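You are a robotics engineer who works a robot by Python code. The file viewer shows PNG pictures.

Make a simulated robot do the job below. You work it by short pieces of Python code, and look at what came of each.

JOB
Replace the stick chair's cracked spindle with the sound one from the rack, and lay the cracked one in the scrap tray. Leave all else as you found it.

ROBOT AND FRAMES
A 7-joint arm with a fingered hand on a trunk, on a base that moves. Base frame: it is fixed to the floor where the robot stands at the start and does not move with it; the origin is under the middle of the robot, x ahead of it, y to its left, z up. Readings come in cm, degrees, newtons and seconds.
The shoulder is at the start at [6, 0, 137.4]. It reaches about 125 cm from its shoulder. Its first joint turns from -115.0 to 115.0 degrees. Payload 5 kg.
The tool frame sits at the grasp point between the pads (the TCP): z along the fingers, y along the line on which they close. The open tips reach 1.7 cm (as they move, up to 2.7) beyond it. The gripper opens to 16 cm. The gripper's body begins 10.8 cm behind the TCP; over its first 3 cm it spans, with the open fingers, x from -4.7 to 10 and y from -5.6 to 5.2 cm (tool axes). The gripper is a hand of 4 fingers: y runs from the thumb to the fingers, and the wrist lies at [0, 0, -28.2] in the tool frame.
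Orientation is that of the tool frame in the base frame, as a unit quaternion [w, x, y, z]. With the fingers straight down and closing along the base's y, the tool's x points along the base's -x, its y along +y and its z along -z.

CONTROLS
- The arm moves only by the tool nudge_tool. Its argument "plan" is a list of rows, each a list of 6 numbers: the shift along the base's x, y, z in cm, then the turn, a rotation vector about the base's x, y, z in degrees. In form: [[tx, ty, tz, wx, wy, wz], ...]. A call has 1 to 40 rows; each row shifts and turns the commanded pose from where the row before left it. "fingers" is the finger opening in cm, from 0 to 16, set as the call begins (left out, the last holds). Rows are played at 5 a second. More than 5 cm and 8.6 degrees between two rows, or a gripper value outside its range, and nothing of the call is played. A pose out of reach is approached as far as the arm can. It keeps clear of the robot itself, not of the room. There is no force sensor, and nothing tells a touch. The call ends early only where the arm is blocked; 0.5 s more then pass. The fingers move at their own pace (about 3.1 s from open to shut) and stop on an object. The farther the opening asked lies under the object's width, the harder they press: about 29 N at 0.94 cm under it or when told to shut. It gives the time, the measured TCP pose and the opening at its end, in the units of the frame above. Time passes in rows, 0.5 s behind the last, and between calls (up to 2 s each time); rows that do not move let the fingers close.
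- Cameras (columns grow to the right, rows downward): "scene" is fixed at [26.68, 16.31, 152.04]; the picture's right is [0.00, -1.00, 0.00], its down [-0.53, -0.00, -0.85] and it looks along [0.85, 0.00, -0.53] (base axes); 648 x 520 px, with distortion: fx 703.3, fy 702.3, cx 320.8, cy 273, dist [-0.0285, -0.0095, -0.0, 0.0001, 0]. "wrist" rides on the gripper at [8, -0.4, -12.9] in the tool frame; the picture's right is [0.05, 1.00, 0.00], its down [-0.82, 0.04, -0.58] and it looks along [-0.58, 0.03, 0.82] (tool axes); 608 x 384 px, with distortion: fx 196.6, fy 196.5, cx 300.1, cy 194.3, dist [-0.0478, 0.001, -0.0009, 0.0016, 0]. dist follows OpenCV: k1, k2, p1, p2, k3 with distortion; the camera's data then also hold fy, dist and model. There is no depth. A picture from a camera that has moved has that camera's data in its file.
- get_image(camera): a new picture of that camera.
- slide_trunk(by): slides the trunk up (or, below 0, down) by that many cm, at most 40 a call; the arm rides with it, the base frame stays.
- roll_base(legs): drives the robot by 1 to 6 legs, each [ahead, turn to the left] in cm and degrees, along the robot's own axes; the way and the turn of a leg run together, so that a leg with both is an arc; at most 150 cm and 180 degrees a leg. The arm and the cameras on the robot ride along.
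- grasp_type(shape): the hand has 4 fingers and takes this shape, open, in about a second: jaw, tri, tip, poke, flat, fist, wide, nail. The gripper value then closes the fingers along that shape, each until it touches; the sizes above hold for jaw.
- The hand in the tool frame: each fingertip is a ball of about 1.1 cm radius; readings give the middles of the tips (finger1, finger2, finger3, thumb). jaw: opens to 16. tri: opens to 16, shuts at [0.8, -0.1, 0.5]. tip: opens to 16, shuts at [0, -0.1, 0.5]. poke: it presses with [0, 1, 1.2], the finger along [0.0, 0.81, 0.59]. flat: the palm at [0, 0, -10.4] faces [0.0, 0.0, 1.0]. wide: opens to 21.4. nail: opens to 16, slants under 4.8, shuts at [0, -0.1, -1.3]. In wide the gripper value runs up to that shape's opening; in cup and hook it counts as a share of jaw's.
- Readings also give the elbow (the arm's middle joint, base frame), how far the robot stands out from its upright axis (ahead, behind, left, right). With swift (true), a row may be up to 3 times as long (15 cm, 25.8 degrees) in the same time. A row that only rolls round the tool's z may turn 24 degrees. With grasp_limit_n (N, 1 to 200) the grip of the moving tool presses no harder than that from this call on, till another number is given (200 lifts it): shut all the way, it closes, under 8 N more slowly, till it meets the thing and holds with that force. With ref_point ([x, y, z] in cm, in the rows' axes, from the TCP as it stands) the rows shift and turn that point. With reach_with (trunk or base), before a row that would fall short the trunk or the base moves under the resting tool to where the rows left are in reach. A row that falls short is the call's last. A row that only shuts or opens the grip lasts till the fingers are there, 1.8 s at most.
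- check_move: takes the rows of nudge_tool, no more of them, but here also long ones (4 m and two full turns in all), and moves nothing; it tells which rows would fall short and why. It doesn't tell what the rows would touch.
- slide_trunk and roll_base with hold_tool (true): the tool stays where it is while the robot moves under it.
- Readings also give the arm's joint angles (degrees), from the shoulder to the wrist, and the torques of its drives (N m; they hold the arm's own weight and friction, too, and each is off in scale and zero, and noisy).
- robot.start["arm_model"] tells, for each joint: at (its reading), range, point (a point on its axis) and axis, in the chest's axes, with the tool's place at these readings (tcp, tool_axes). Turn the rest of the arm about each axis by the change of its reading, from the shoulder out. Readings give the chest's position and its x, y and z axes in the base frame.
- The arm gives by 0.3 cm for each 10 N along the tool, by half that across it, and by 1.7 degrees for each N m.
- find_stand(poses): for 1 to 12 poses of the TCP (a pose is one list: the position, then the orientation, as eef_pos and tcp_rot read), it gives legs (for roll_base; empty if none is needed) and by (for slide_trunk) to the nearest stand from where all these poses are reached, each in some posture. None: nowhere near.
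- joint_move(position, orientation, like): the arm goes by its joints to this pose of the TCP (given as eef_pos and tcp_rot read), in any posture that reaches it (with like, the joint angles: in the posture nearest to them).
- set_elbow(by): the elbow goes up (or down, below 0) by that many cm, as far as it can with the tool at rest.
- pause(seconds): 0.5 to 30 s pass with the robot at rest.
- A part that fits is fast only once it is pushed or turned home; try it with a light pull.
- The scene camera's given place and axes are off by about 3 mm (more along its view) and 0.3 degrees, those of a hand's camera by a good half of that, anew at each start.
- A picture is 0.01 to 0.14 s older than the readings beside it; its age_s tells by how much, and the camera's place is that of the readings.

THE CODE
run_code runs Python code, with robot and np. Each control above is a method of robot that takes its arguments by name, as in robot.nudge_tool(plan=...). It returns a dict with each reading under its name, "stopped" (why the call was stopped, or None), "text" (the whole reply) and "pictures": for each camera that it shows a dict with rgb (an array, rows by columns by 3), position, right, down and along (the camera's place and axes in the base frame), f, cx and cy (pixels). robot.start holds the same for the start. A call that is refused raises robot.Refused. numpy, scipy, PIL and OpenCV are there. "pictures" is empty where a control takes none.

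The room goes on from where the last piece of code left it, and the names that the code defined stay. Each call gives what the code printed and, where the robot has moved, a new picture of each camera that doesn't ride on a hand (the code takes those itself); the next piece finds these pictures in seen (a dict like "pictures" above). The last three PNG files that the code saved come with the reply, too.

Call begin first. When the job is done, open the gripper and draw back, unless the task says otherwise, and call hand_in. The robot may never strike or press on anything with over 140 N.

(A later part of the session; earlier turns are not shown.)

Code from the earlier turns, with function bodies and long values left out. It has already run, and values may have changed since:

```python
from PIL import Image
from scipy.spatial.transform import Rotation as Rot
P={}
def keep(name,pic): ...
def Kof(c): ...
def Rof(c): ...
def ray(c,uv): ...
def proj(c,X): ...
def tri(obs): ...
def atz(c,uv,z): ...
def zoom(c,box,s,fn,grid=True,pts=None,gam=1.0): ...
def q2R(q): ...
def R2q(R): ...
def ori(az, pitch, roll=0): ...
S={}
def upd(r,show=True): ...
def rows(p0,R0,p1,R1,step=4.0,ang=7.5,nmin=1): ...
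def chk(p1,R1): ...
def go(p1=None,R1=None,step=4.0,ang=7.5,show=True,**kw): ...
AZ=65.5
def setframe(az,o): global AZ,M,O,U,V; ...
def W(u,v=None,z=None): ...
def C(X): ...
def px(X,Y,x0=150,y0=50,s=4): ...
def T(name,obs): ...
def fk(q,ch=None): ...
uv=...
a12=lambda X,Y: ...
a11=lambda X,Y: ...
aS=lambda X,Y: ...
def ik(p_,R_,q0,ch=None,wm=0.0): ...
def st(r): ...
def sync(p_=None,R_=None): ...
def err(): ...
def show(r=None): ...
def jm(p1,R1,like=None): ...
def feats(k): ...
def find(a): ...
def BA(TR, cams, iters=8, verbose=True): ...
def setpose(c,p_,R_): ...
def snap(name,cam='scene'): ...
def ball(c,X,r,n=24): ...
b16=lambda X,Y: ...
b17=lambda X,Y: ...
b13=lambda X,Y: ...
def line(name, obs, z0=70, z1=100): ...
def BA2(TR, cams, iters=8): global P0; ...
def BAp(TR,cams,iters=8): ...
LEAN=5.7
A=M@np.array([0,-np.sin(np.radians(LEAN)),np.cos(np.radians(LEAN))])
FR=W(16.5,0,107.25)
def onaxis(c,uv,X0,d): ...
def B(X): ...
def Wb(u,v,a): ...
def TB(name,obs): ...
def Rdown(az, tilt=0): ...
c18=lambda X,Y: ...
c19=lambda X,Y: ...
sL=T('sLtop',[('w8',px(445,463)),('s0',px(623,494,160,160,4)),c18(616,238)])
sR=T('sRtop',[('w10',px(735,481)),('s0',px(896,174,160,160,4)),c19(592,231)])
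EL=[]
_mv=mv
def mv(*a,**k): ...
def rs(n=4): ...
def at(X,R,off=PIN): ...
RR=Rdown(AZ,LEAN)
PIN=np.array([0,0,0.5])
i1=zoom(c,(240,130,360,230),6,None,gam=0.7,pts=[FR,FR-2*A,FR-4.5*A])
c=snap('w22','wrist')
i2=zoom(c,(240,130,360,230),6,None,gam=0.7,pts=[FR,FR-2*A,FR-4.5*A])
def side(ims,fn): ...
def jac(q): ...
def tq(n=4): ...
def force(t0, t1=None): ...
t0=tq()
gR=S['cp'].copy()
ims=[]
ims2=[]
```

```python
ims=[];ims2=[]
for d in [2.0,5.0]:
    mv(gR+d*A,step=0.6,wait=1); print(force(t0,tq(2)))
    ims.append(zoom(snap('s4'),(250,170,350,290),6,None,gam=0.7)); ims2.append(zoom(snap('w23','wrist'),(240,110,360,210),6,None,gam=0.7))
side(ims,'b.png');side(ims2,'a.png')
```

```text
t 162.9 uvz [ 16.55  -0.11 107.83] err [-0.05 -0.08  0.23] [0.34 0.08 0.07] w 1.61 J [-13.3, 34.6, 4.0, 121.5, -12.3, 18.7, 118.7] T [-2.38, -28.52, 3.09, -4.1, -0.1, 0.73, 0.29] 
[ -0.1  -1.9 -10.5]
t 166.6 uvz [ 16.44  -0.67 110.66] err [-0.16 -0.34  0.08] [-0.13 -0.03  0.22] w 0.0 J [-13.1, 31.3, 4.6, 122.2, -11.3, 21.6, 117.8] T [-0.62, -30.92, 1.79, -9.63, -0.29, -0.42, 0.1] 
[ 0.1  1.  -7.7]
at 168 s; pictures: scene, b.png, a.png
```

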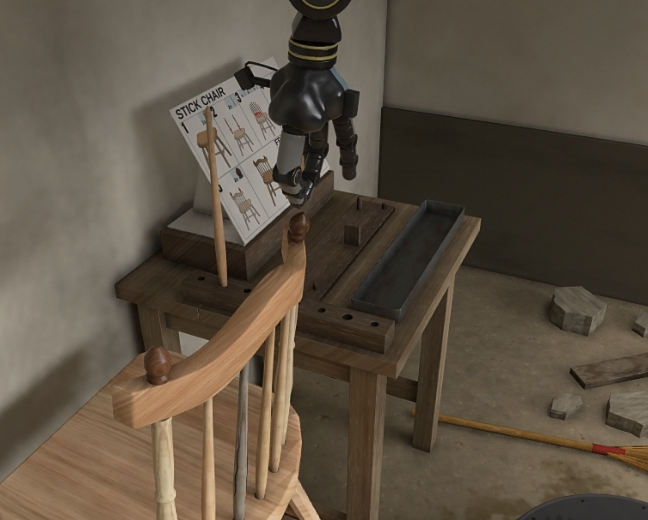

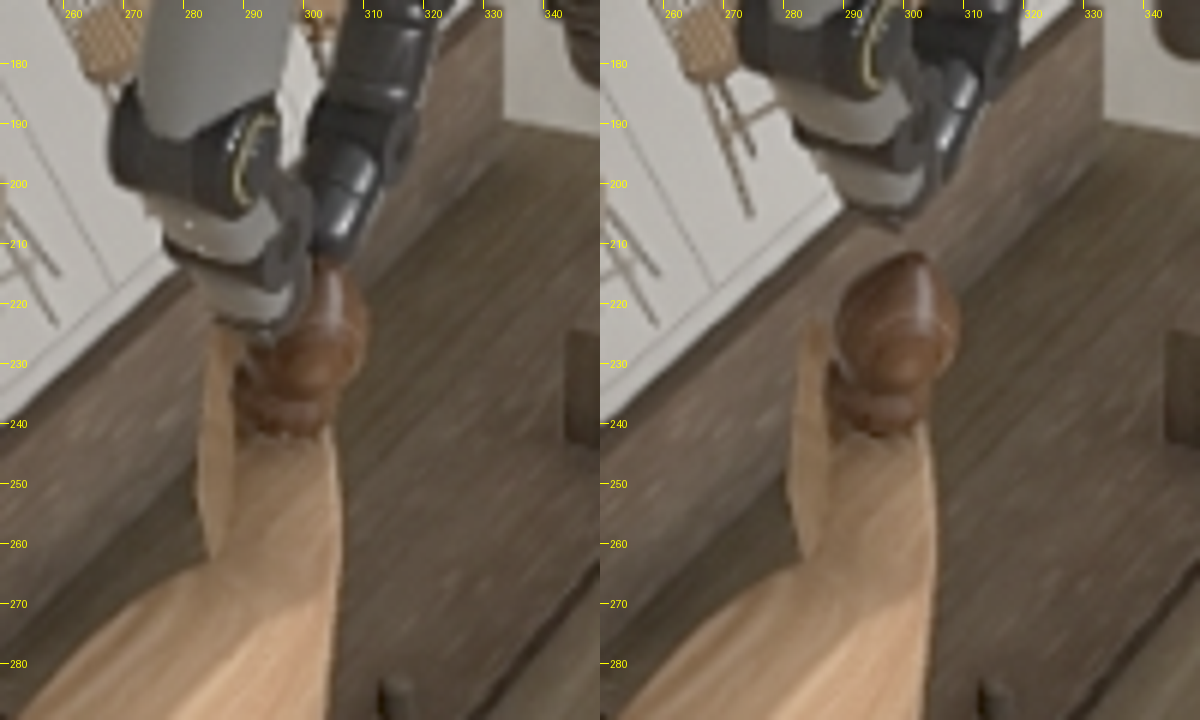

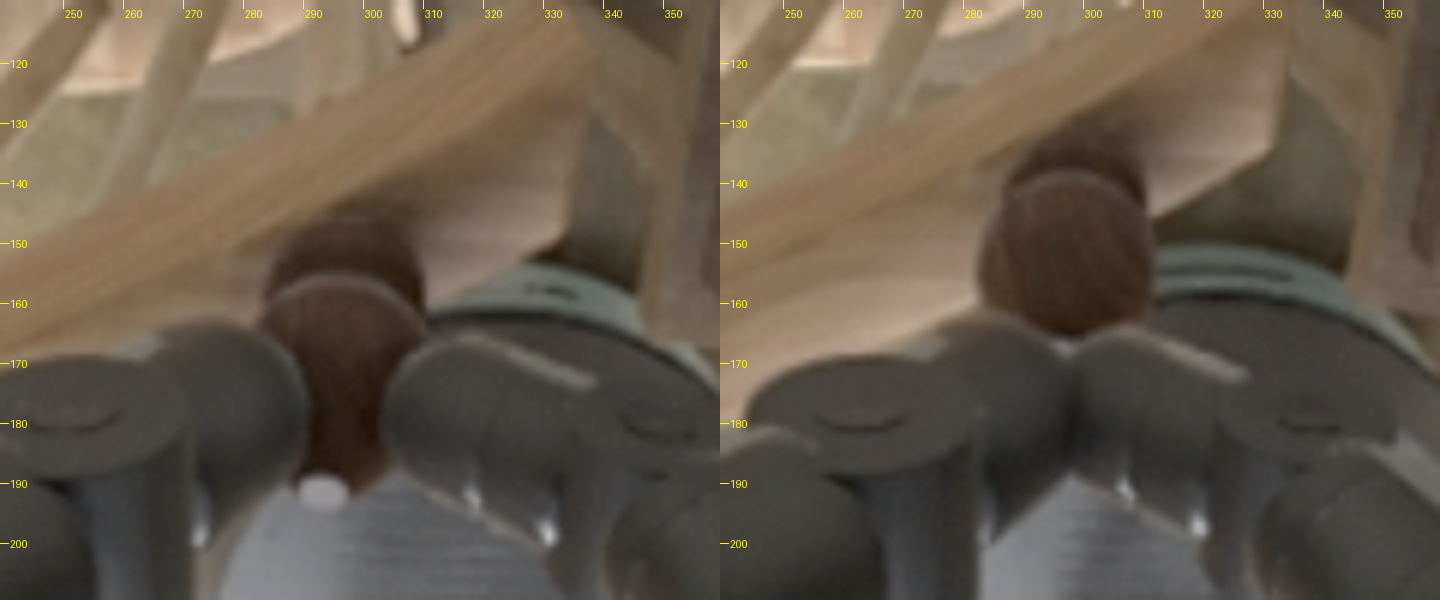

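```python
mv(fingers=5.5,wait=6)
c=snap('w24','wrist'); i1=zoom(c,(250,110,350,190),7,None,gam=0.6,pts=[FR,FR-2*A,FR-4.5*A])
R2=Rot.from_rotvec(-U*np.radians(50)).as_matrix()
mv(at(FR+8*A,RR),RR)
mv(W(17,-6,112),ori(AZ,35)); 
mv(W(17,-7,107),ori(AZ,10),wait=2)
c=snap('w25','wrist'); uv=proj(c,FR-2*A)[0].astype(int); i2=zoom(c,(uv[0]-50,uv[1]-40,uv[0]+50,uv[1]+40),7,None,gam=0.6,pts=[FR,FR-2*A,FR-4.5*A])
side([i1,i2],'a.png')
snap('s5'); side([zoom(k,(270,200,325,260),12,None,gam=0.6,pts=[FR,FR-2*A,FR-4.5*A]) for k in('s0','s4')],'b.png')
```

```text
t 170.1 uvz [ 16.44  -0.67 110.66] err [-0.16 -0.34  0.08] [-0.13 -0.03  0.22] w 5.45 J [-13.1, 31.3, 4.6, 122.2, -11.3, 21.6, 117.9] T [0.66, -31.3, 1.47, -9.08, -0.26, -0.38, 0.17] 
t 171.0 uvz [ 16.49  -1.13 116.03] err [-0.11 -0.29  0.32] [ 0.06 -0.16  0.21] w 5.47 J [-11.1, 25.7, 7.1, 122.4, -10.8, 27.0, 117.4] T [-0.32, -28.79, 2.43, -9.45, -0.22, -0.52, 0.19] 
clock: 173.4
eef_pos: [112.16, 15.25, 113.28]
tcp_rot: [-0.183, 0.789, 0.506, 0.295]
width: 5.47
shape: tip
fingertips: [[3.0, 12.32, -1.54], [0.02, 3.77, 0.64], [-3.0, 12.55, -1.46], [0.02, -4.06, 0.37]]
joint angles: [-66.9, 36.4, -44.3, 146.6, -1.9, -28.8, 129.0]
joint torques: [-0.28, -22.92, -5.57, -6.23, 0.13, -1.31, 0.22]
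elbow: [86.41, -11.29, 175.7]
out of reach, approached as far as the arm can: row 6 (row 6: joint 4 at its end (1 is at the shoulder); short by 1.0 cm and 7.0 degrees)
joints allow a turn about the tool's z of: [170.0, -240.0]
trunk travel left (down, up): [-73.1, 25.9]
robot x, y, heading: [103.47, -42.49, 65.9]
stands out: [59.4, 31.0, 37.4, 35.0]
chest position: [103.51, -42.67, 137.5]
chest axes: [[0.4068, 0.9135, -0.0001], [-0.9135, 0.4068, -0.0001], [-0.0001, 0.0002, 1.0]]
Traceback (most recent call last):
  File "code33", line 6, in <module>
    mv(W(17,-6,112),ori(AZ,35));
    ~~^^^^^^^^^^^^^^^^^^^^^^^^^
  File "code29", line 10, in mv
    r=_mv(*a,**k); EL.append(np.r_[S['p']-S['cp'],Rot.from_matrix(S['R']@S['cR'].T).as_rotvec()]); return r
  File "code18", line 16, in mv
    print(r['text']); sync(); raise RuntimeError('stopped')
                              ^^^^^^^^^^^^^^^^^^^^^^^^^^^^^
RuntimeError: stopped
at 173 s; pictures: scene
```

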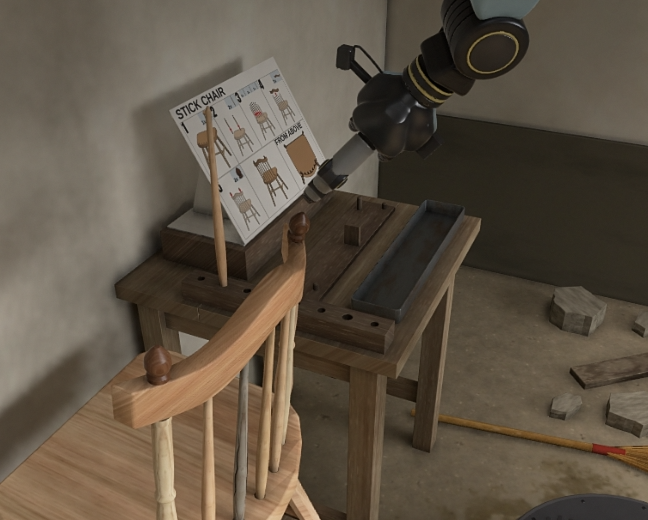

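```python
c=snap('w25','wrist'); uv=proj(c,FR-2*A)[0].astype(int); i2=zoom(c,(uv[0]-50,uv[1]-40,uv[0]+50,uv[1]+40),7,None,gam=0.6,pts=[FR,FR-2*A,FR-4.5*A])
side([i1,i2],'a.png')
snap('s5'); side([zoom(k,(270,200,325,260),12,None,gam=0.6,pts=[FR,FR-2*A,FR-4.5*A]) for k in('s0','s5')],'b.png')
```

```text
at 173 s; pictures: a.png, b.png
```

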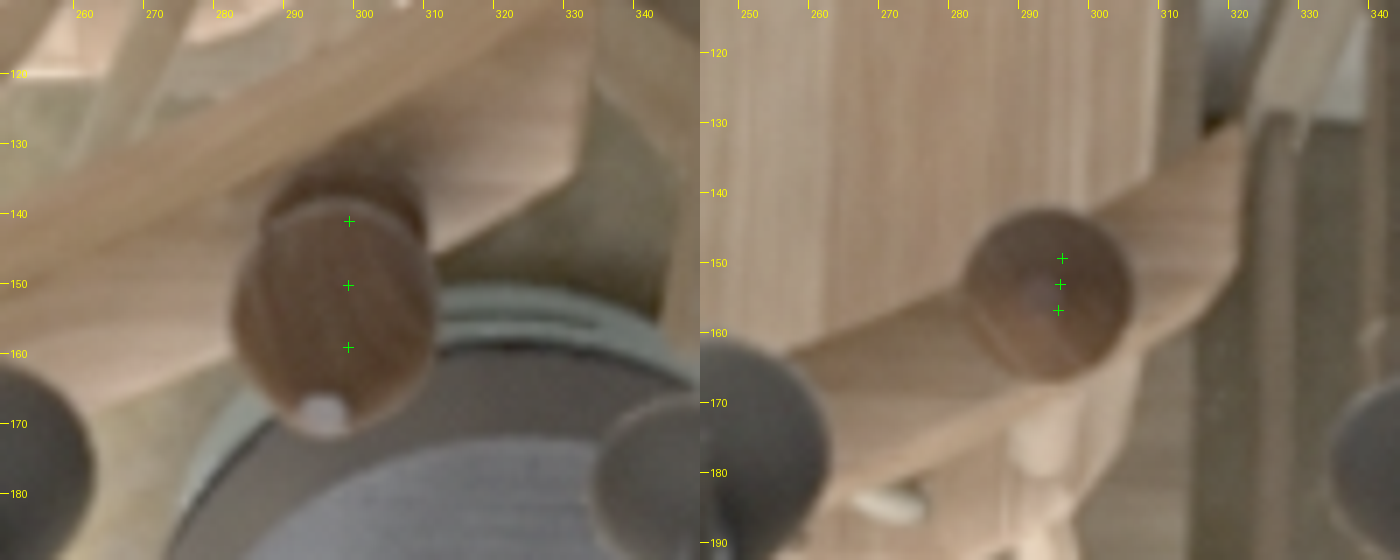

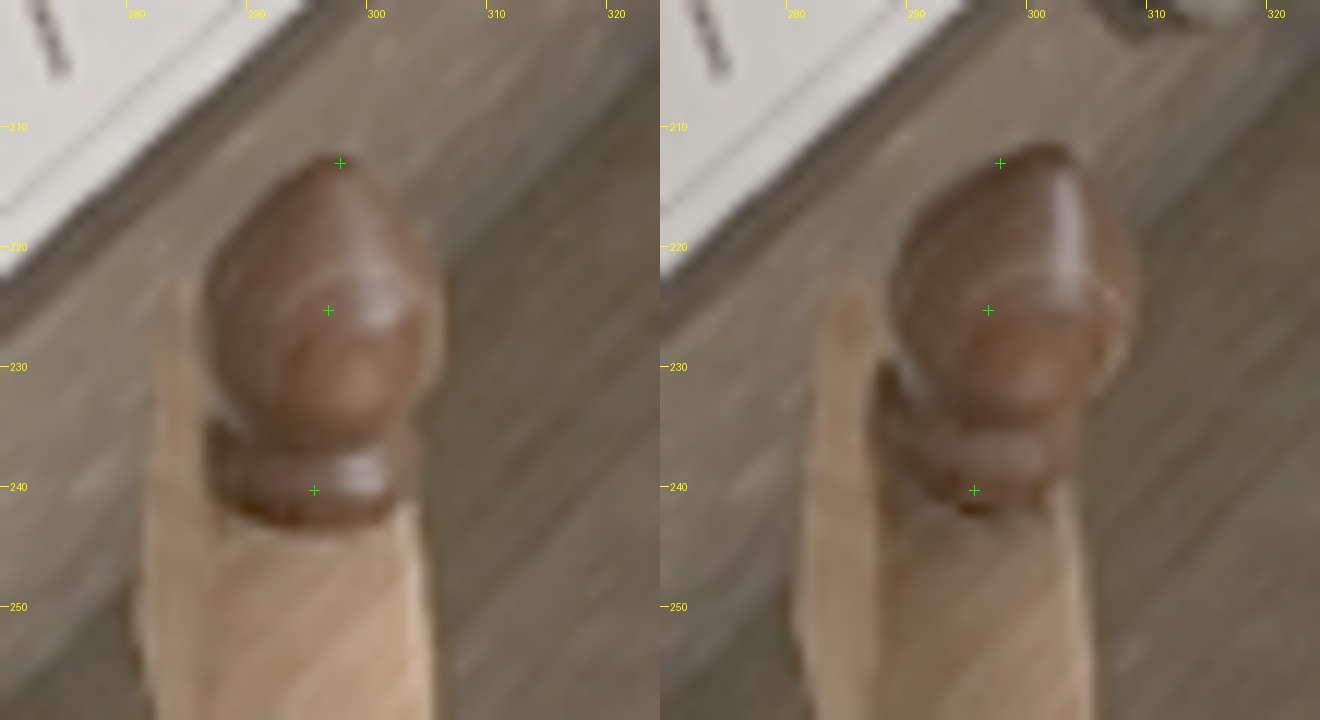

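```python
uv0=proj('w25',FR-2*A)[0].astype(int)
o24=lambda X,Y:('w24',px(X,Y,250,110,7)); o25=lambda X,Y:('w25',px(X-700,Y,uv0[0]-50,uv0[1]-40,7)); o5=lambda X,Y:('s5',px(X-660,Y,270,200,12))
TB('tip',[o24(323,412),o5(1052,152)])
TB('bulb',[o24(334,312),o25(1048,295),o5(1015,295)])
mv(at(FR+9*A,RR),RR)
RN=Rdown(AZ+123,LEAN)
print(ik(at(FR+9*A,RN),RN,np.array(S['r']['joint angles']),wm=0.3))
mv(at(FR+9*A,RN),RN,wait=1)
for h in (7,5,3.5): mv(at(FR+h*A,RN),RN,wait=1)
rs(4)
mv(at(FR+2*A,RN),RN,wait=2)
c=snap('w26','wrist'); zoom(c,(200,100,400,260),6,'a.png',gam=0.7,pts=[FR,FR-2*A,FR-4.5*A])
```

```text
tip [16.23 -0.72  0.49] [[0.2, 0.3], [-0.2, 0.1]]
bulb [16.33 -0.3  -1.61] [[0.2, 0.5], [0.2, 0.3], [-0.6, 0.1]]
t 175.7 uvz [ 16.55  -0.9  116.57] err [-0.05  0.04 -0.13] [ 0.24  0.15 -0.09] w 5.49 J [-11.3, 25.2, 6.4, 122.2, -9.4, 27.3, 116.0] T [0.01, -30.37, 1.21, -10.64, -0.22, -0.64, 0.27] 
(array([ 13.4,  29.7,  36.6, 121.8, -36.4,  33.4,  17.1]), np.float64(0.0))
t 179.4 uvz [ 16.31  -0.7  116.55] err [-0.13  0.16 -0.16] [-0.15 -0.08 -0.1 ] w 5.49 J [12.3, 29.7, 35.3, 121.6, -35.8, 33.1, 16.6] T [-0.81, -29.32, 5.99, -10.36, -0.46, -0.48, 0.35] 
t 180.3 uvz [ 16.36  -0.51 114.51] err [-0.09  0.15 -0.21] [-0.37  0.05  0.25] w 5.49 J [10.7, 31.6, 33.3, 121.6, -37.6, 31.4, 17.8] T [0.81, -29.81, 4.56, -9.12, -0.36, -0.45, 0.22] 
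t 181.0 uvz [ 16.57  -0.5  112.55] err [ 0.13 -0.04 -0.18] [-0.37  0.05  0.25] w 5.49 J [8.9, 33.4, 31.1, 121.5, -39.5, 29.6, 19.4] T [-1.37, -29.96, 5.47, -9.49, -0.33, -0.52, 0.23] 
t 181.7 uvz [ 16.45  -0.23 110.84] err [ 0.    0.08 -0.4 ] [-0.37  0.05  0.25] w 5.49 J [8.1, 35.1, 30.2, 121.4, -41.9, 28.3, 21.6] T [-0.13, -31.09, 5.17, -8.71, -0.4, -0.54, 0.39] 
rs [-0.02  0.09 -0.24] [-0.31  0.02  0.16]
t 182.4 uvz [ 16.46  -0.15 109.77] err [0.01 0.01 0.02] [-0.41 -0.08 -0.34] w 5.49 J [7.1, 36.0, 28.8, 121.5, -42.8, 27.2, 22.8] T [-1.05, -31.47, 4.9, -7.97, -0.47, -0.54, 0.33]
at 182 s; pictures: scene, a.png
```

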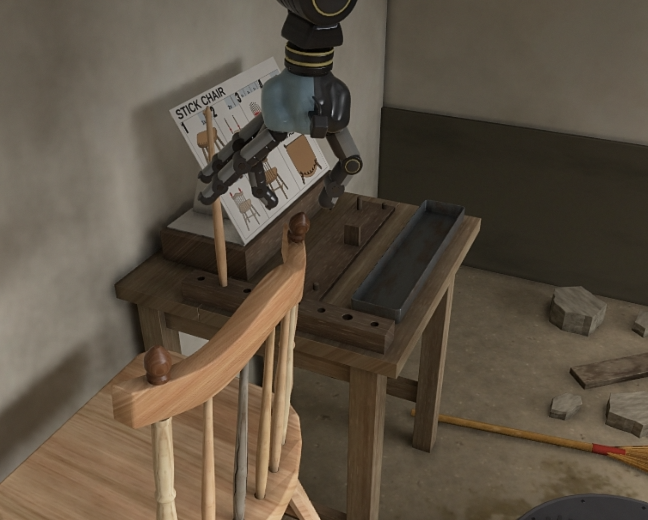

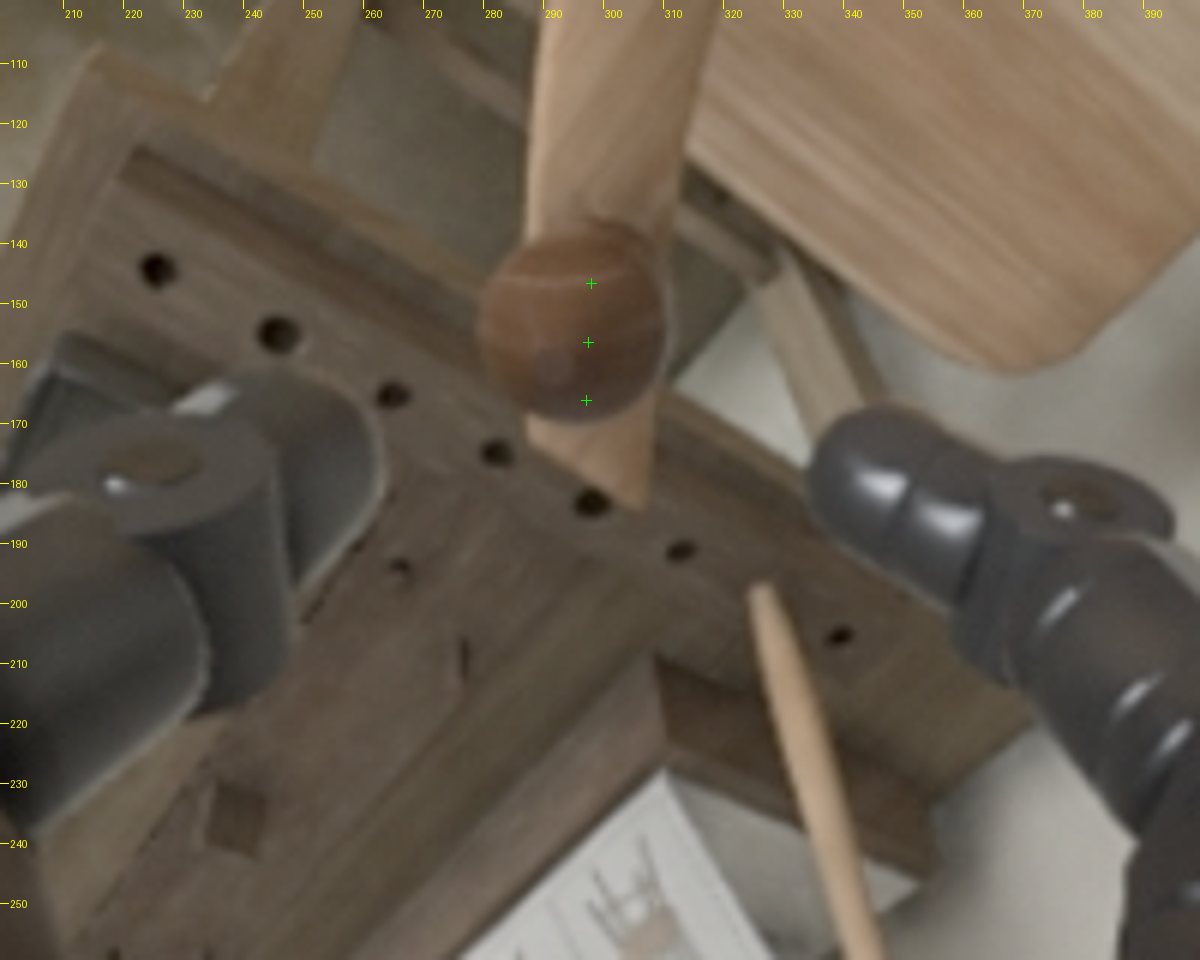

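```python
def views(tag,sbox=(255,170,345,270),wbox=(240,130,360,230),pts=None,s=5):
    return [zoom(snap('s_'+tag),sbox,s,None,gam=0.7,pts=pts),zoom(snap('w_'+tag,'wrist'),wbox,s,None,gam=0.7,pts=pts)]
def grid(rowsl,fn):
    Wd=max(sum(i.width for i in r) for r in rowsl);H=sum(max(i.height for i in r) for r in rowsl)
    o=Image.new('RGB',(Wd,H));y=0
    for r in rowsl:
        x=0
        for i in r: o.paste(i,(x,y));x+=i.width
        y+=max(i.height for i in r)
    o.save(fn)
mv(at(Wb(16.42,-0.05,-2.9),RN),RN,step=1.2,wait=2)
v1=views('a')
t0=tq(3)
mv(fingers=0,grasp_limit_n=9,wait=12); print(S['r']['fingertips'],force(t0,tq(3)))
v2=views('b')
grid([v1,v2],'a.png')
```

```text
t 183.9 uvz [ 16.33   0.25 104.83] err [-0.04 -0.02 -0.04] [-0.41 -0.08 -0.34] w 5.49 J [2.4, 40.6, 23.1, 120.4, -46.8, 22.7, 26.7] T [-1.11, -34.68, 5.18, -7.51, -0.25, -0.6, 0.29] 
t 189.0 uvz [ 16.32   0.26 104.83] err [-0.04 -0.02 -0.04] [-0.41 -0.08 -0.34] w 2.31 J [2.4, 40.6, 23.0, 120.4, -46.8, 22.6, 26.7] T [0.95, -34.36, 4.4, -9.08, -0.37, -0.59, 0.31] 
[[3.06, 9.51, 0.5], [-0.03, 2.16, 0.58], [-3.02, 9.62, 0.36], [-0.03, -2.36, 0.34]] [0.  0.  1.3]
at 190 s; pictures: scene, a.png
```

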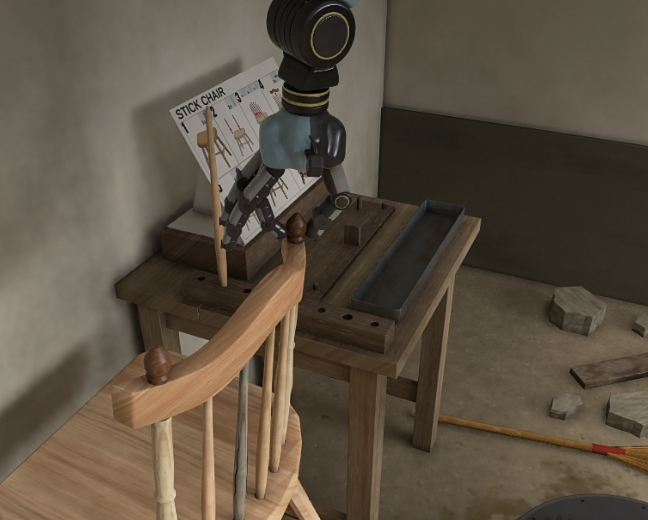

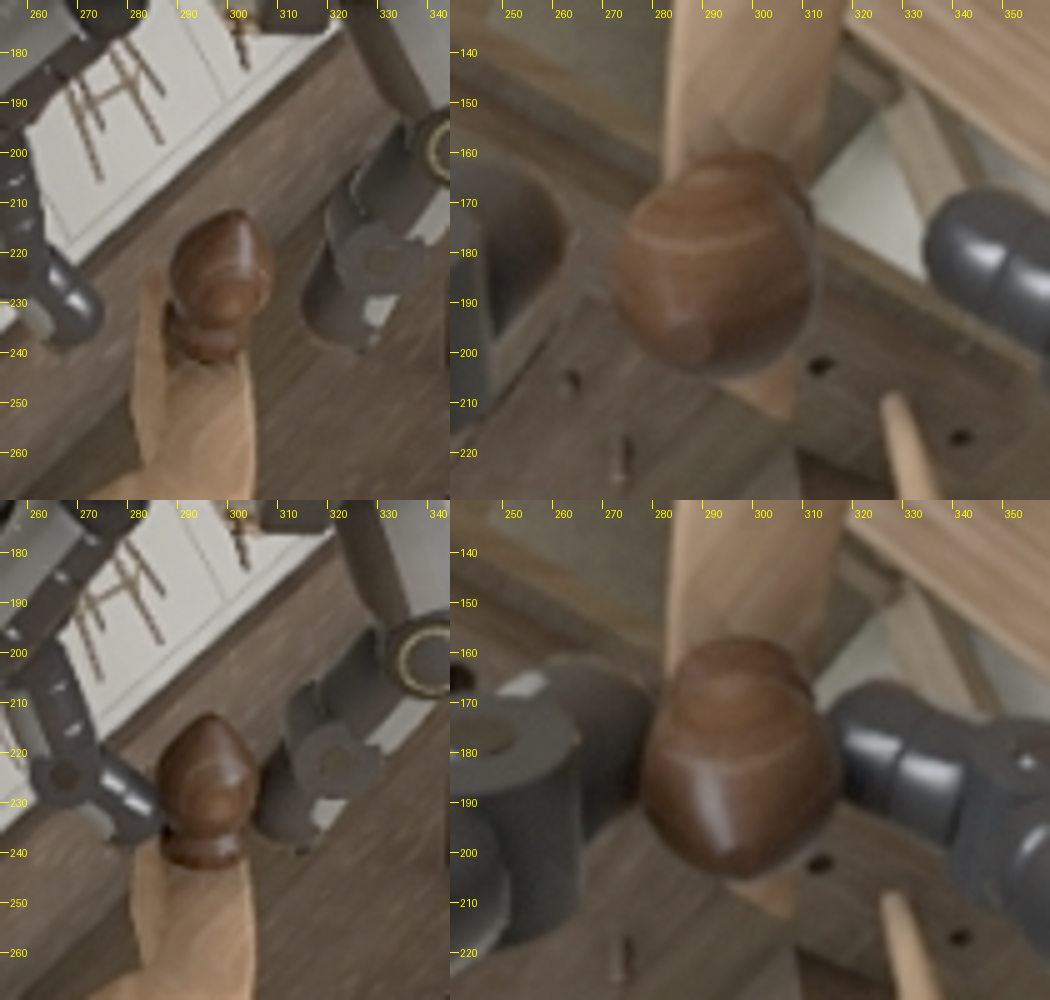

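```python
mv(fingers=3.8,wait=4)
mv(at(Wb(16.5,0,-3.25),RN),RN,wait=2)
mv(fingers=0,grasp_limit_n=10,wait=10); print(S['r']['fingertips'])
t0=tq(3); gR=S['cp'].copy()
rowsl=[views('a',s=4)]
for d in (0.4,0.8,1.1):
    mv(gR+d*A,step=0.2,wait=1); print(force(t0,tq(2)))
    rowsl.append(views('a',s=4))
grid([rowsl[0]+rowsl[1],rowsl[2]+rowsl[3]],'a.png')
```

```text
t 192.3 uvz [ 16.32   0.26 104.83] err [-0.04 -0.02 -0.04] [-0.41 -0.08 -0.34] w 3.66 J [2.4, 40.6, 23.0, 120.4, -46.8, 22.6, 26.7] T [0.55, -33.0, 4.75, -7.26, -0.03, -0.53, 0.3] 
t 193.4 uvz [ 16.48   0.32 104.45] err [ 0.03 -0.04 -0.07] [-0.41 -0.08 -0.34] w 3.66 J [2.2, 40.9, 22.7, 120.4, -47.0, 22.3, 26.8] T [-1.17, -34.8, 3.38, -7.47, -0.45, -0.27, 0.26] 
t 196.1 uvz [ 16.52   0.28 104.38] err [ 0.07 -0.07 -0.14] [-0.41 -0.08 -0.34] w 2.33 J [2.1, 40.9, 22.6, 120.5, -47.1, 22.2, 26.9] T [-0.95, -33.01, 6.08, -7.78, -0.41, -0.5, 0.11] 
[[2.99, 10.04, 0.3], [-0.03, 2.06, 0.58], [-3.05, 9.94, 0.29], [-0.06, -2.44, 0.3]]
t 197.7 uvz [ 16.43   0.31 104.91] err [-0.01 -0.01 -0.01] [-0.41 -0.08 -0.34] w 2.33 J [2.4, 40.5, 23.1, 120.5, -46.7, 22.6, 26.5] T [0.59, -33.46, 6.11, -7.72, -0.16, -0.55, 0.31] 
[-0.3 -0.2 -2.7]
t 199.2 uvz [ 16.48   0.31 105.34] err [0.04 0.03 0.02] [-0.41 -0.08 -0.34] w 2.33 J [2.8, 40.2, 23.4, 120.6, -46.3, 22.9, 26.1] T [-0.07, -34.0, 5.31, -7.0, -0.24, -0.49, 0.28] 
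[-0.1  0.5 -2.1]
t 200.5 uvz [ 16.42   0.23 105.61] err [-0.02 -0.02 -0.01] [-0.41 -0.08 -0.34] w 2.33 J [3.0, 39.9, 23.7, 120.6, -46.1, 23.2, 25.9] T [-0.17, -33.53, 5.0, -8.66, -0.34, -0.54, 0.08] 
[-0.4  0.  -0.4]
at 201 s; pictures: scene, a.png
```

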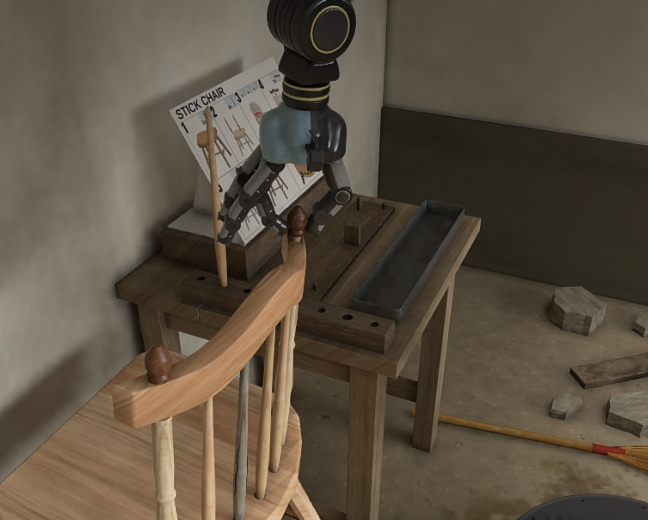

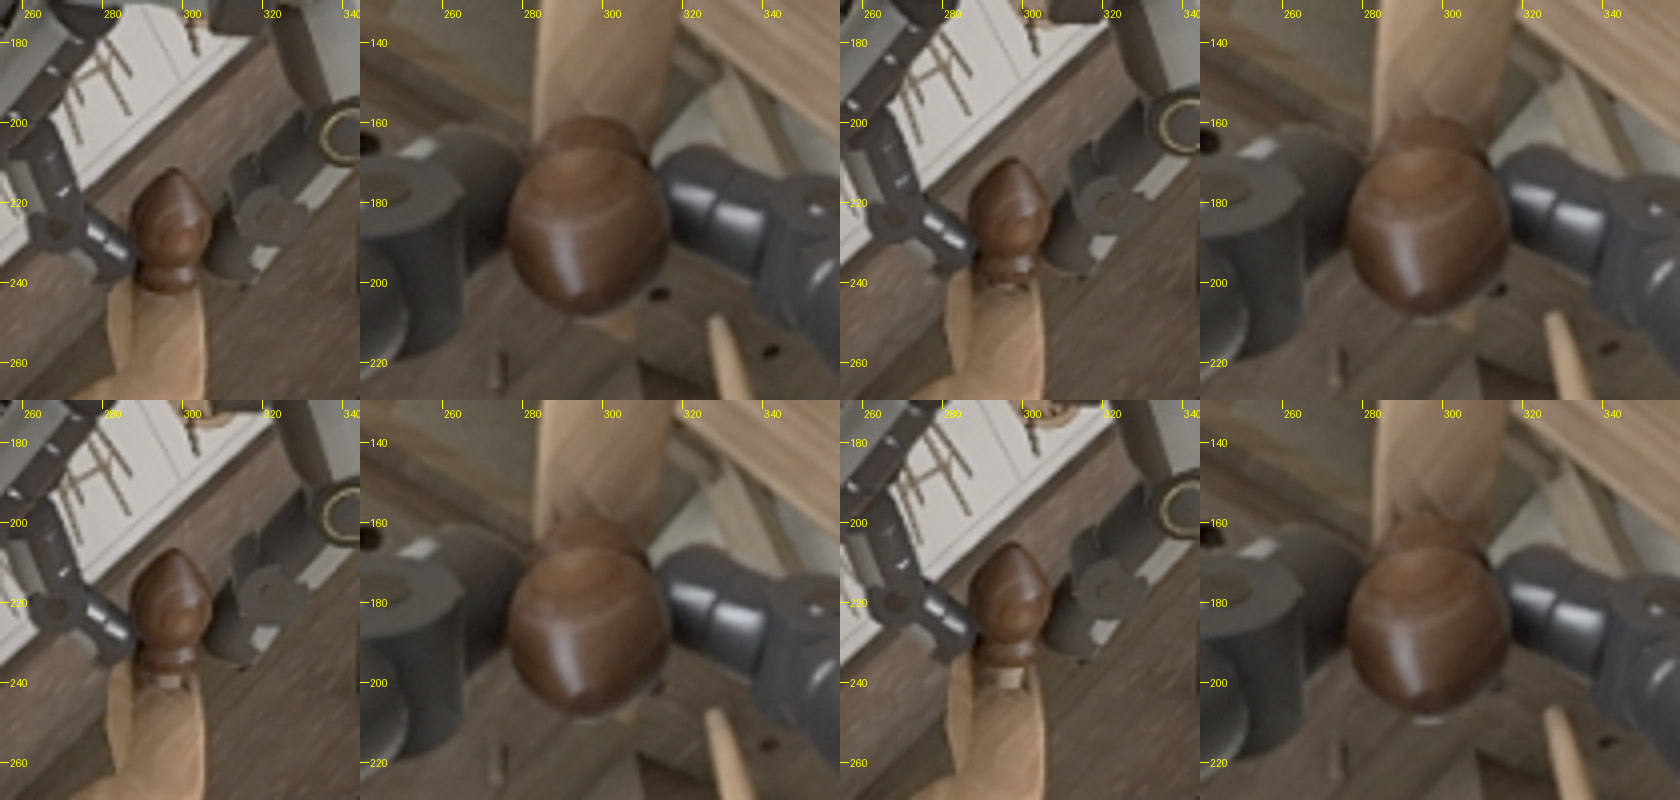

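```python
rowsl=[]
for d in (1.4,1.7,2.0,2.6):
    r=mv(gR+d*A,step=0.15,wait=1); print(force(t0,tq(2)))
    rowsl.append(views('a',s=4))
    if S['r']['width']<2.15: break
grid([sum(rowsl[:2],[])]+([sum(rowsl[2:],[])] if len(rowsl)>2 else []),'a.png')
```

```text
t 202.0 uvz [ 16.41   0.12 105.87] err [-0.04 -0.1  -0.05] [-0.41 -0.08 -0.34] w 2.33 J [3.2, 39.5, 24.0, 120.8, -45.8, 23.4, 25.7] T [-0.23, -32.98, 4.48, -7.85, 0.01, -0.51, 0.2] 
[ 0.   0.2 -2.8]
t 203.3 uvz [ 16.5    0.11 106.06] err [ 0.05 -0.08 -0.15] [-0.41 -0.08 -0.34] w 2.33 J [3.4, 39.3, 24.2, 120.8, -45.6, 23.7, 25.5] T [0.27, -33.18, 6.24, -9.27, -0.21, -0.38, 0.21] 
[-0.9 -0.4 -0.5]
t 204.6 uvz [ 16.53   0.21 106.44] err [ 0.09  0.05 -0.07] [-0.41 -0.08 -0.34] w 2.33 J [3.7, 39.0, 24.6, 120.8, -45.2, 24.0, 25.1] T [0.53, -32.24, 5.41, -8.07, -0.05, -0.52, 0.2] 
[-0.3  0.6 -3. ]
t 206.5 uvz [ 16.36   0.   107.06] err [-0.08 -0.1  -0.05] [-0.41 -0.08 -0.34] w 2.33 J [4.1, 38.4, 25.2, 120.9, -44.6, 24.5, 24.6] T [0.77, -32.45, 6.54, -7.91, -0.18, -0.6, 0.32] 
[-0.3  0.3 -4.8]
at 207 s; pictures: scene, a.png
```

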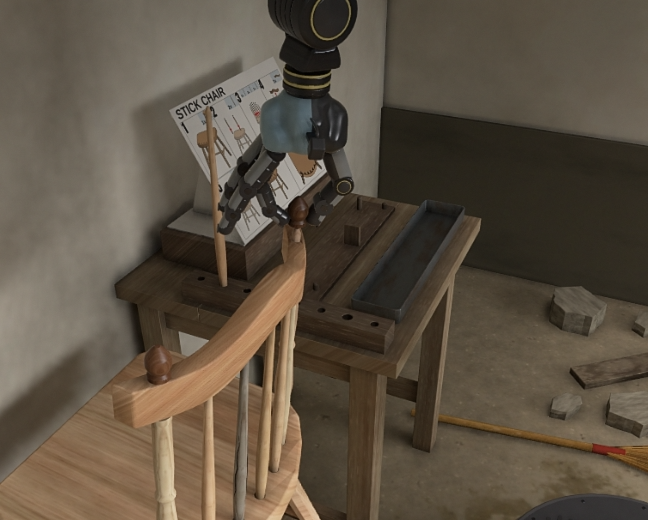

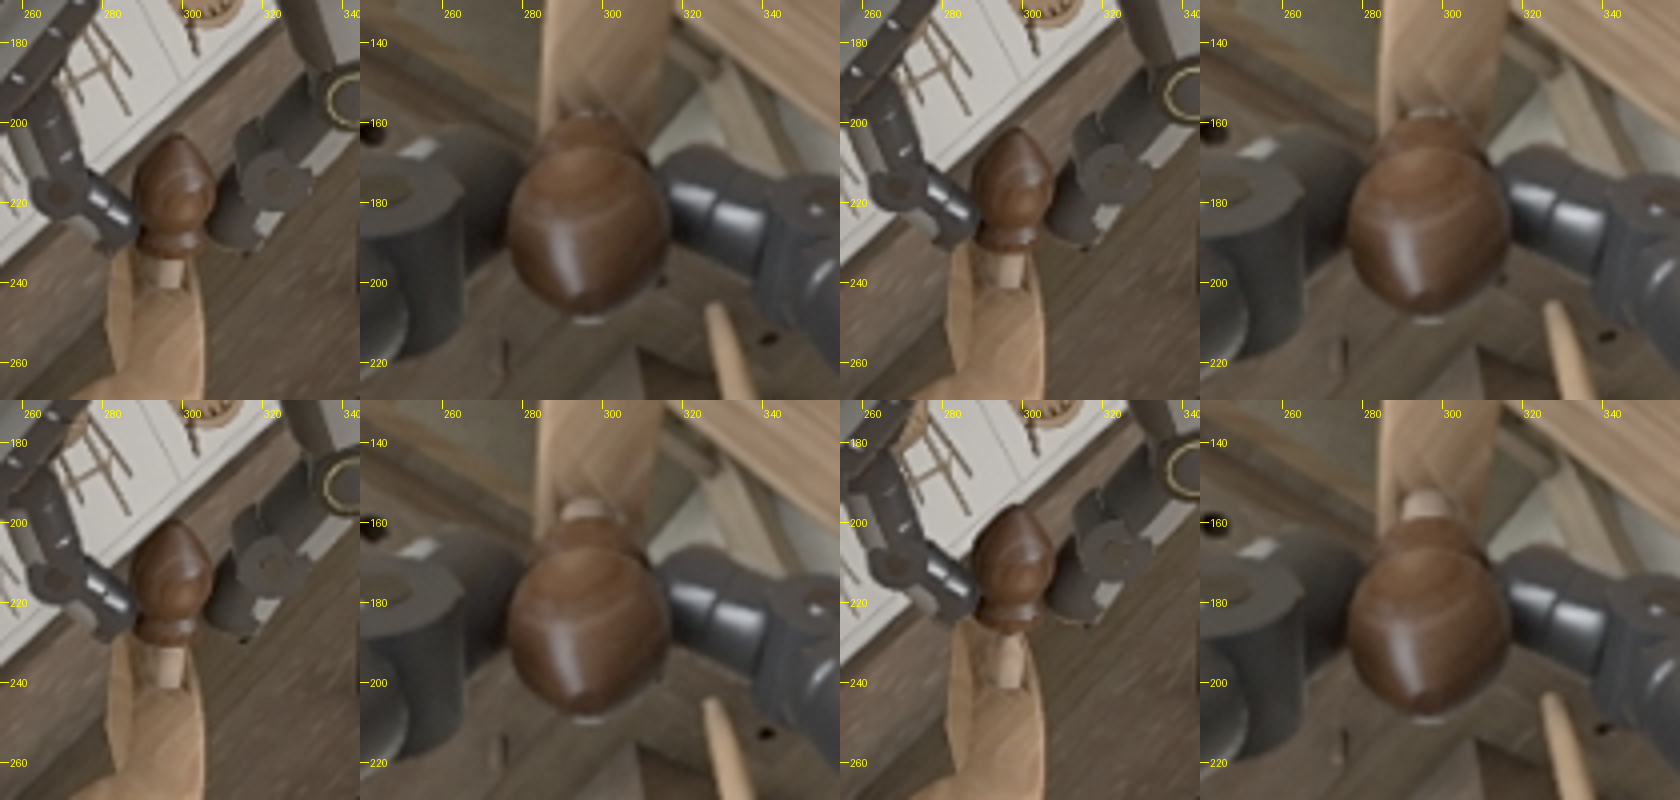

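```python
mv(gR+4.0*A,step=0.5,wait=10)
v1=views('fR_held',s=4)
mv(gR+5.5*A,step=1)
print(S['r']['width'])
mv(W(40,0,109),step=2.5)
RP=Rdown(AZ)
mv(W(56,4,100),RP,step=2.5,ang=6)
mv(W(82.85,9.5,88),RP,step=2.5)
for h in (7,6,5): mv(at(sR+[0,0,h],RP),RP,wait=1)
rs(4)
mv(at(sR+[0,0,3.0],RP),RP,wait=2)
v2=views('b',sbox=(340,150,430,250),s=4,pts=[sR])
grid([v1,v2],'a.png')
```

```text
t 209.8 uvz [ 16.25  -0.09 108.45] err [-0.19 -0.05 -0.05] [-0.41 -0.08 -0.34] w 2.33 J [5.3, 37.2, 27.0, 121.1, -43.6, 25.9, 23.9] T [1.54, -32.24, 5.86, -7.7, -0.28, -0.53, 0.19] 
t 210.6 uvz [ 16.26  -0.29 110.04] err [-0.19 -0.1   0.05] [-0.41 -0.08 -0.34] w 2.33 J [6.5, 35.8, 28.5, 121.3, -42.1, 27.3, 22.5] T [-0.66, -30.65, 5.23, -9.7, -0.05, -0.39, 0.31] 
2.33
t 213.2 uvz [ 39.99  -0.05 108.77] err [-0.01 -0.05 -0.23] [-0.09 -0.43 -0.23] w 2.33 J [33.8, 36.3, 30.3, 124.3, -45.3, 24.1, 0.4] T [0.12, -31.19, 5.41, -6.86, -0.29, -0.54, 0.37] 
t 217.9 uvz [56.06  3.9  99.97] err [ 0.06 -0.1  -0.03] [ 0.06  0.1  -0.16] w 2.22 J [24.4, 47.7, 2.8, 107.5, -4.7, 24.9, 72.7] T [-1.46, -39.81, 0.92, -7.36, -0.39, -0.33, 0.28] 
t 220.7 uvz [82.88  9.47 87.86] err [ 0.03 -0.03 -0.14] [0.06 0.1  0.1 ] w 2.23 J [40.9, 72.1, 4.1, 68.5, -5.9, 39.8, 55.6] T [-1.32, -49.8, 1.22, -10.66, -0.45, -0.4, 0.34] 
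t 221.8 uvz [82.86 10.35 84.11] err [-0.07 -0.2  -0.01] [-0.    0.   -0.16] w 2.17 J [40.7, 76.5, 4.7, 63.7, -7.1, 40.0, 56.6] T [0.44, -50.63, 2.49, -11.01, -0.18, -0.37, 0.18] 
t 222.4 uvz [83.05 10.46 83.  ] err [ 0.12 -0.09 -0.12] [-0.    0.   -0.16] w 2.17 J [40.6, 77.6, 4.6, 63.0, -7.0, 39.7, 56.5] T [1.54, -50.49, 1.82, -12.55, -0.22, -0.48, 0.38] 
t 223.2 uvz [83.01 10.42 82.12] err [ 0.08 -0.13  0.  ] [ 0.06  0.1  -0.16] w 2.17 J [40.5, 78.4, 4.5, 62.4, -6.9, 39.4, 56.5] T [-0.85, -51.32, 0.88, -11.44, -0.24, -0.41, 0.47] 
rs [ 0.04 -0.11 -0.07] [ 0.03  0.05 -0.09]
t 224.0 uvz [82.74 10.63 80.13] err [-0.19  0.08  0.01] [-0.    0.   -0.16] w 2.17 J [40.2, 80.4, 4.3, 60.7, -6.7, 39.0, 56.5] T [-0.15, -50.54, 1.64, -12.07, -0.2, -0.33, 0.18]
at 224 s; pictures: scene, a.png
```

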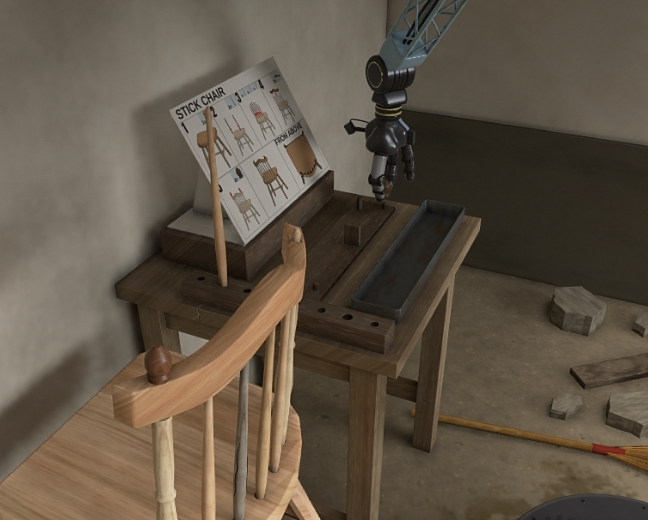

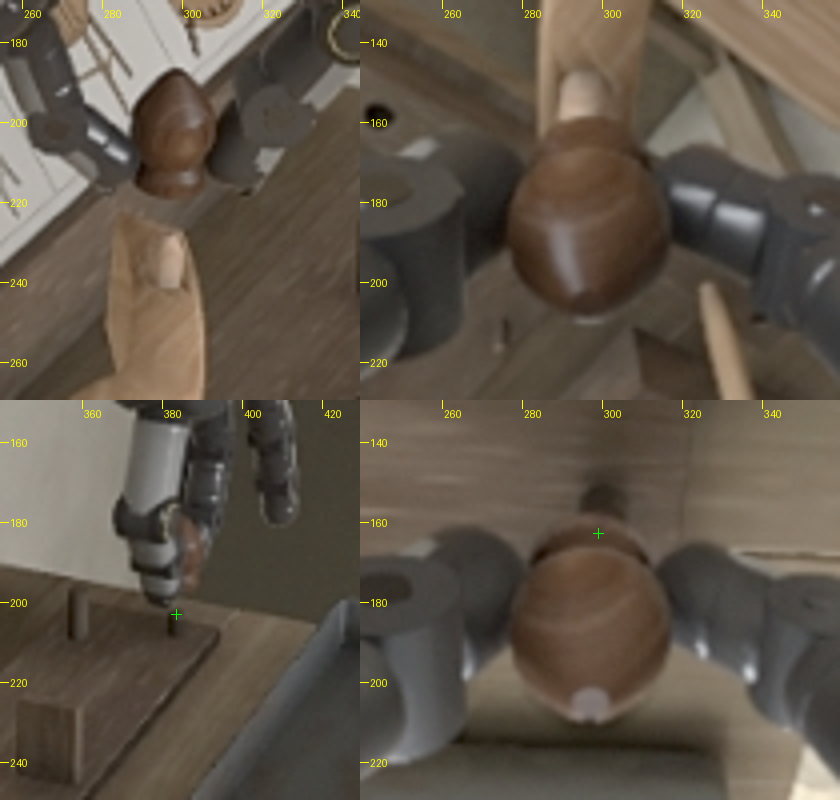

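```python
def circ(X,ax,r,n=16):
    a=np.cross(ax,[0.3,0.5,0.1]);a/=np.linalg.norm(a);b=np.cross(ax,a)
    return [X+r*(np.cos(t)*a+np.sin(t)*b) for t in np.linspace(0,2*np.pi,n,endpoint=False)]
Z=np.array([0,0,1.])
c=P['w_b']
def finpts(c,off=(0,0,0)):
    ax=-c['tR'][:,2]; tip=c['tp']+c['tR']@(PIN+np.array(off))+3.25*ax
    return [tip+0.1*ax]+circ(tip-2.05*ax,ax,1.44,20)+circ(tip-4.2*ax,ax,1.27,20)
side([zoom(c,(265,140,335,215),10,None,gam=0.6,pts=finpts(c)+circ(sR-1.55*Z,Z,0.52,12)),zoom('w_fR_held',(265,140,335,215),10,None,gam=0.6,pts=finpts(P['w_fR_held']))],'a.png')
```

```text
at 224 s; pictures: a.png
```

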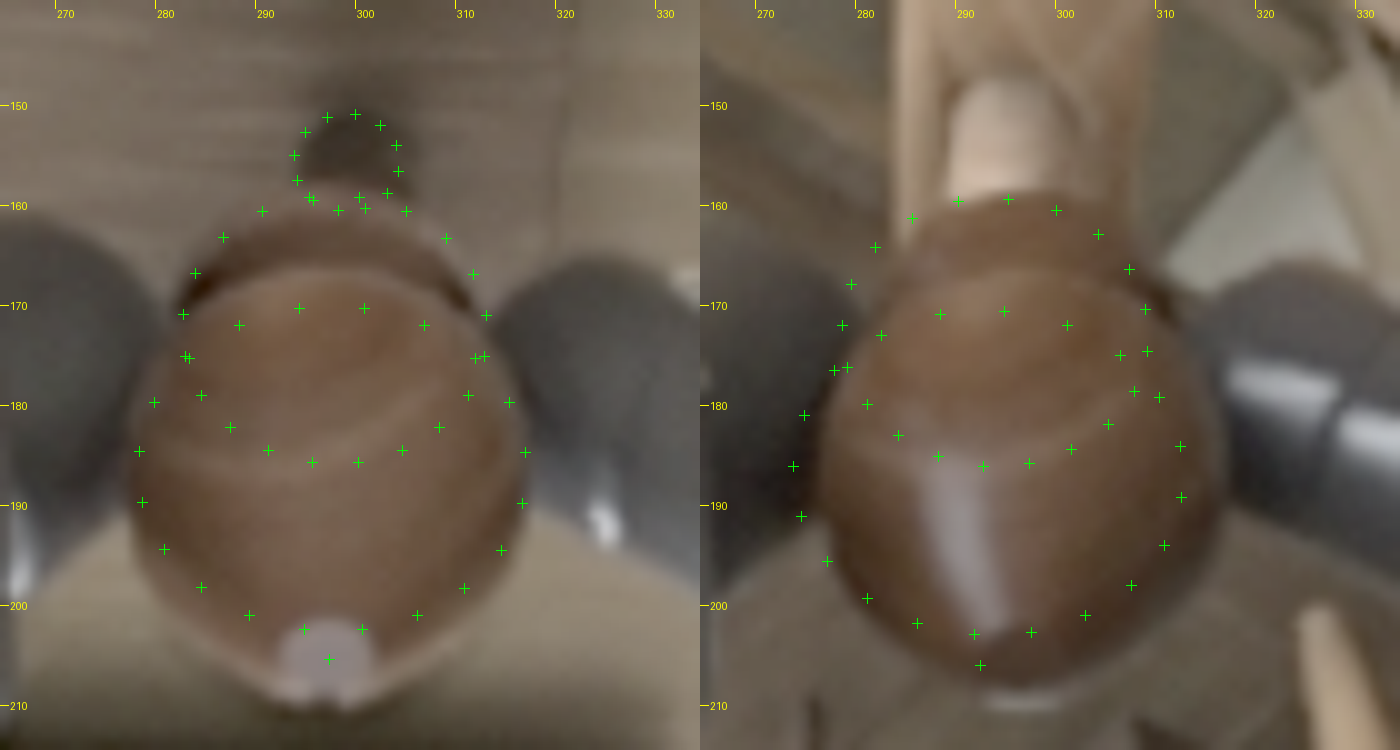

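```python
base=S['cp']+0.17*U
mv(base,wait=1); t0=tq(3)
rowsl=[]
for z in (78.6,77.8,77.1):
    p_=base.copy();p_[2]=z; mv(p_,step=0.3,wait=1); print(force(t0,tq(2)))
    rowsl.append(views('b',sbox=(355,175,415,225),s=4,pts=[sR]))
grid([sum(rowsl[:2],[]),rowsl[2]],'a.png')
```

```text
t 224.5 uvz [83.05 10.53 80.1 ] err [-0.05 -0.02 -0.02] [-0.    0.   -0.16] w 2.17 J [40.4, 80.6, 4.3, 60.4, -6.7, 39.2, 56.3] T [-0.17, -50.94, 2.3, -10.51, -0.2, -0.26, 0.22] 
t 227.1 uvz [83.08 10.45 78.73] err [-0.02 -0.09  0.13] [-0.    0.   -0.16] w 2.17 J [40.3, 82.2, 4.2, 58.9, -6.6, 39.1, 56.2] T [-0.9, -49.24, 2.0, -11.91, -0.15, -0.45, 0.21] 
[ 0.3 -0.5 -0.6]
t 228.8 uvz [83.16 10.52 77.99] err [ 0.06 -0.02  0.19] [-0.    0.   -0.16] w 2.17 J [40.3, 83.0, 4.2, 58.0, -6.6, 39.1, 56.1] T [0.67, -50.23, 1.16, -11.29, -0.24, -0.41, 0.28] 
[ 1.  -0.8 -0.5]
t 230.8 uvz [83.27 10.57 77.22] err [0.17 0.03 0.12] [-0.    0.   -0.16] w 2.2 J [40.2, 83.9, 4.1, 57.3, -6.5, 39.0, 56.0] T [0.45, -50.95, 0.93, -11.03, -0.28, -0.72, 0.18] 
[ 1.4 -0.4 -0.1]
at 231 s; pictures: scene, a.png
```

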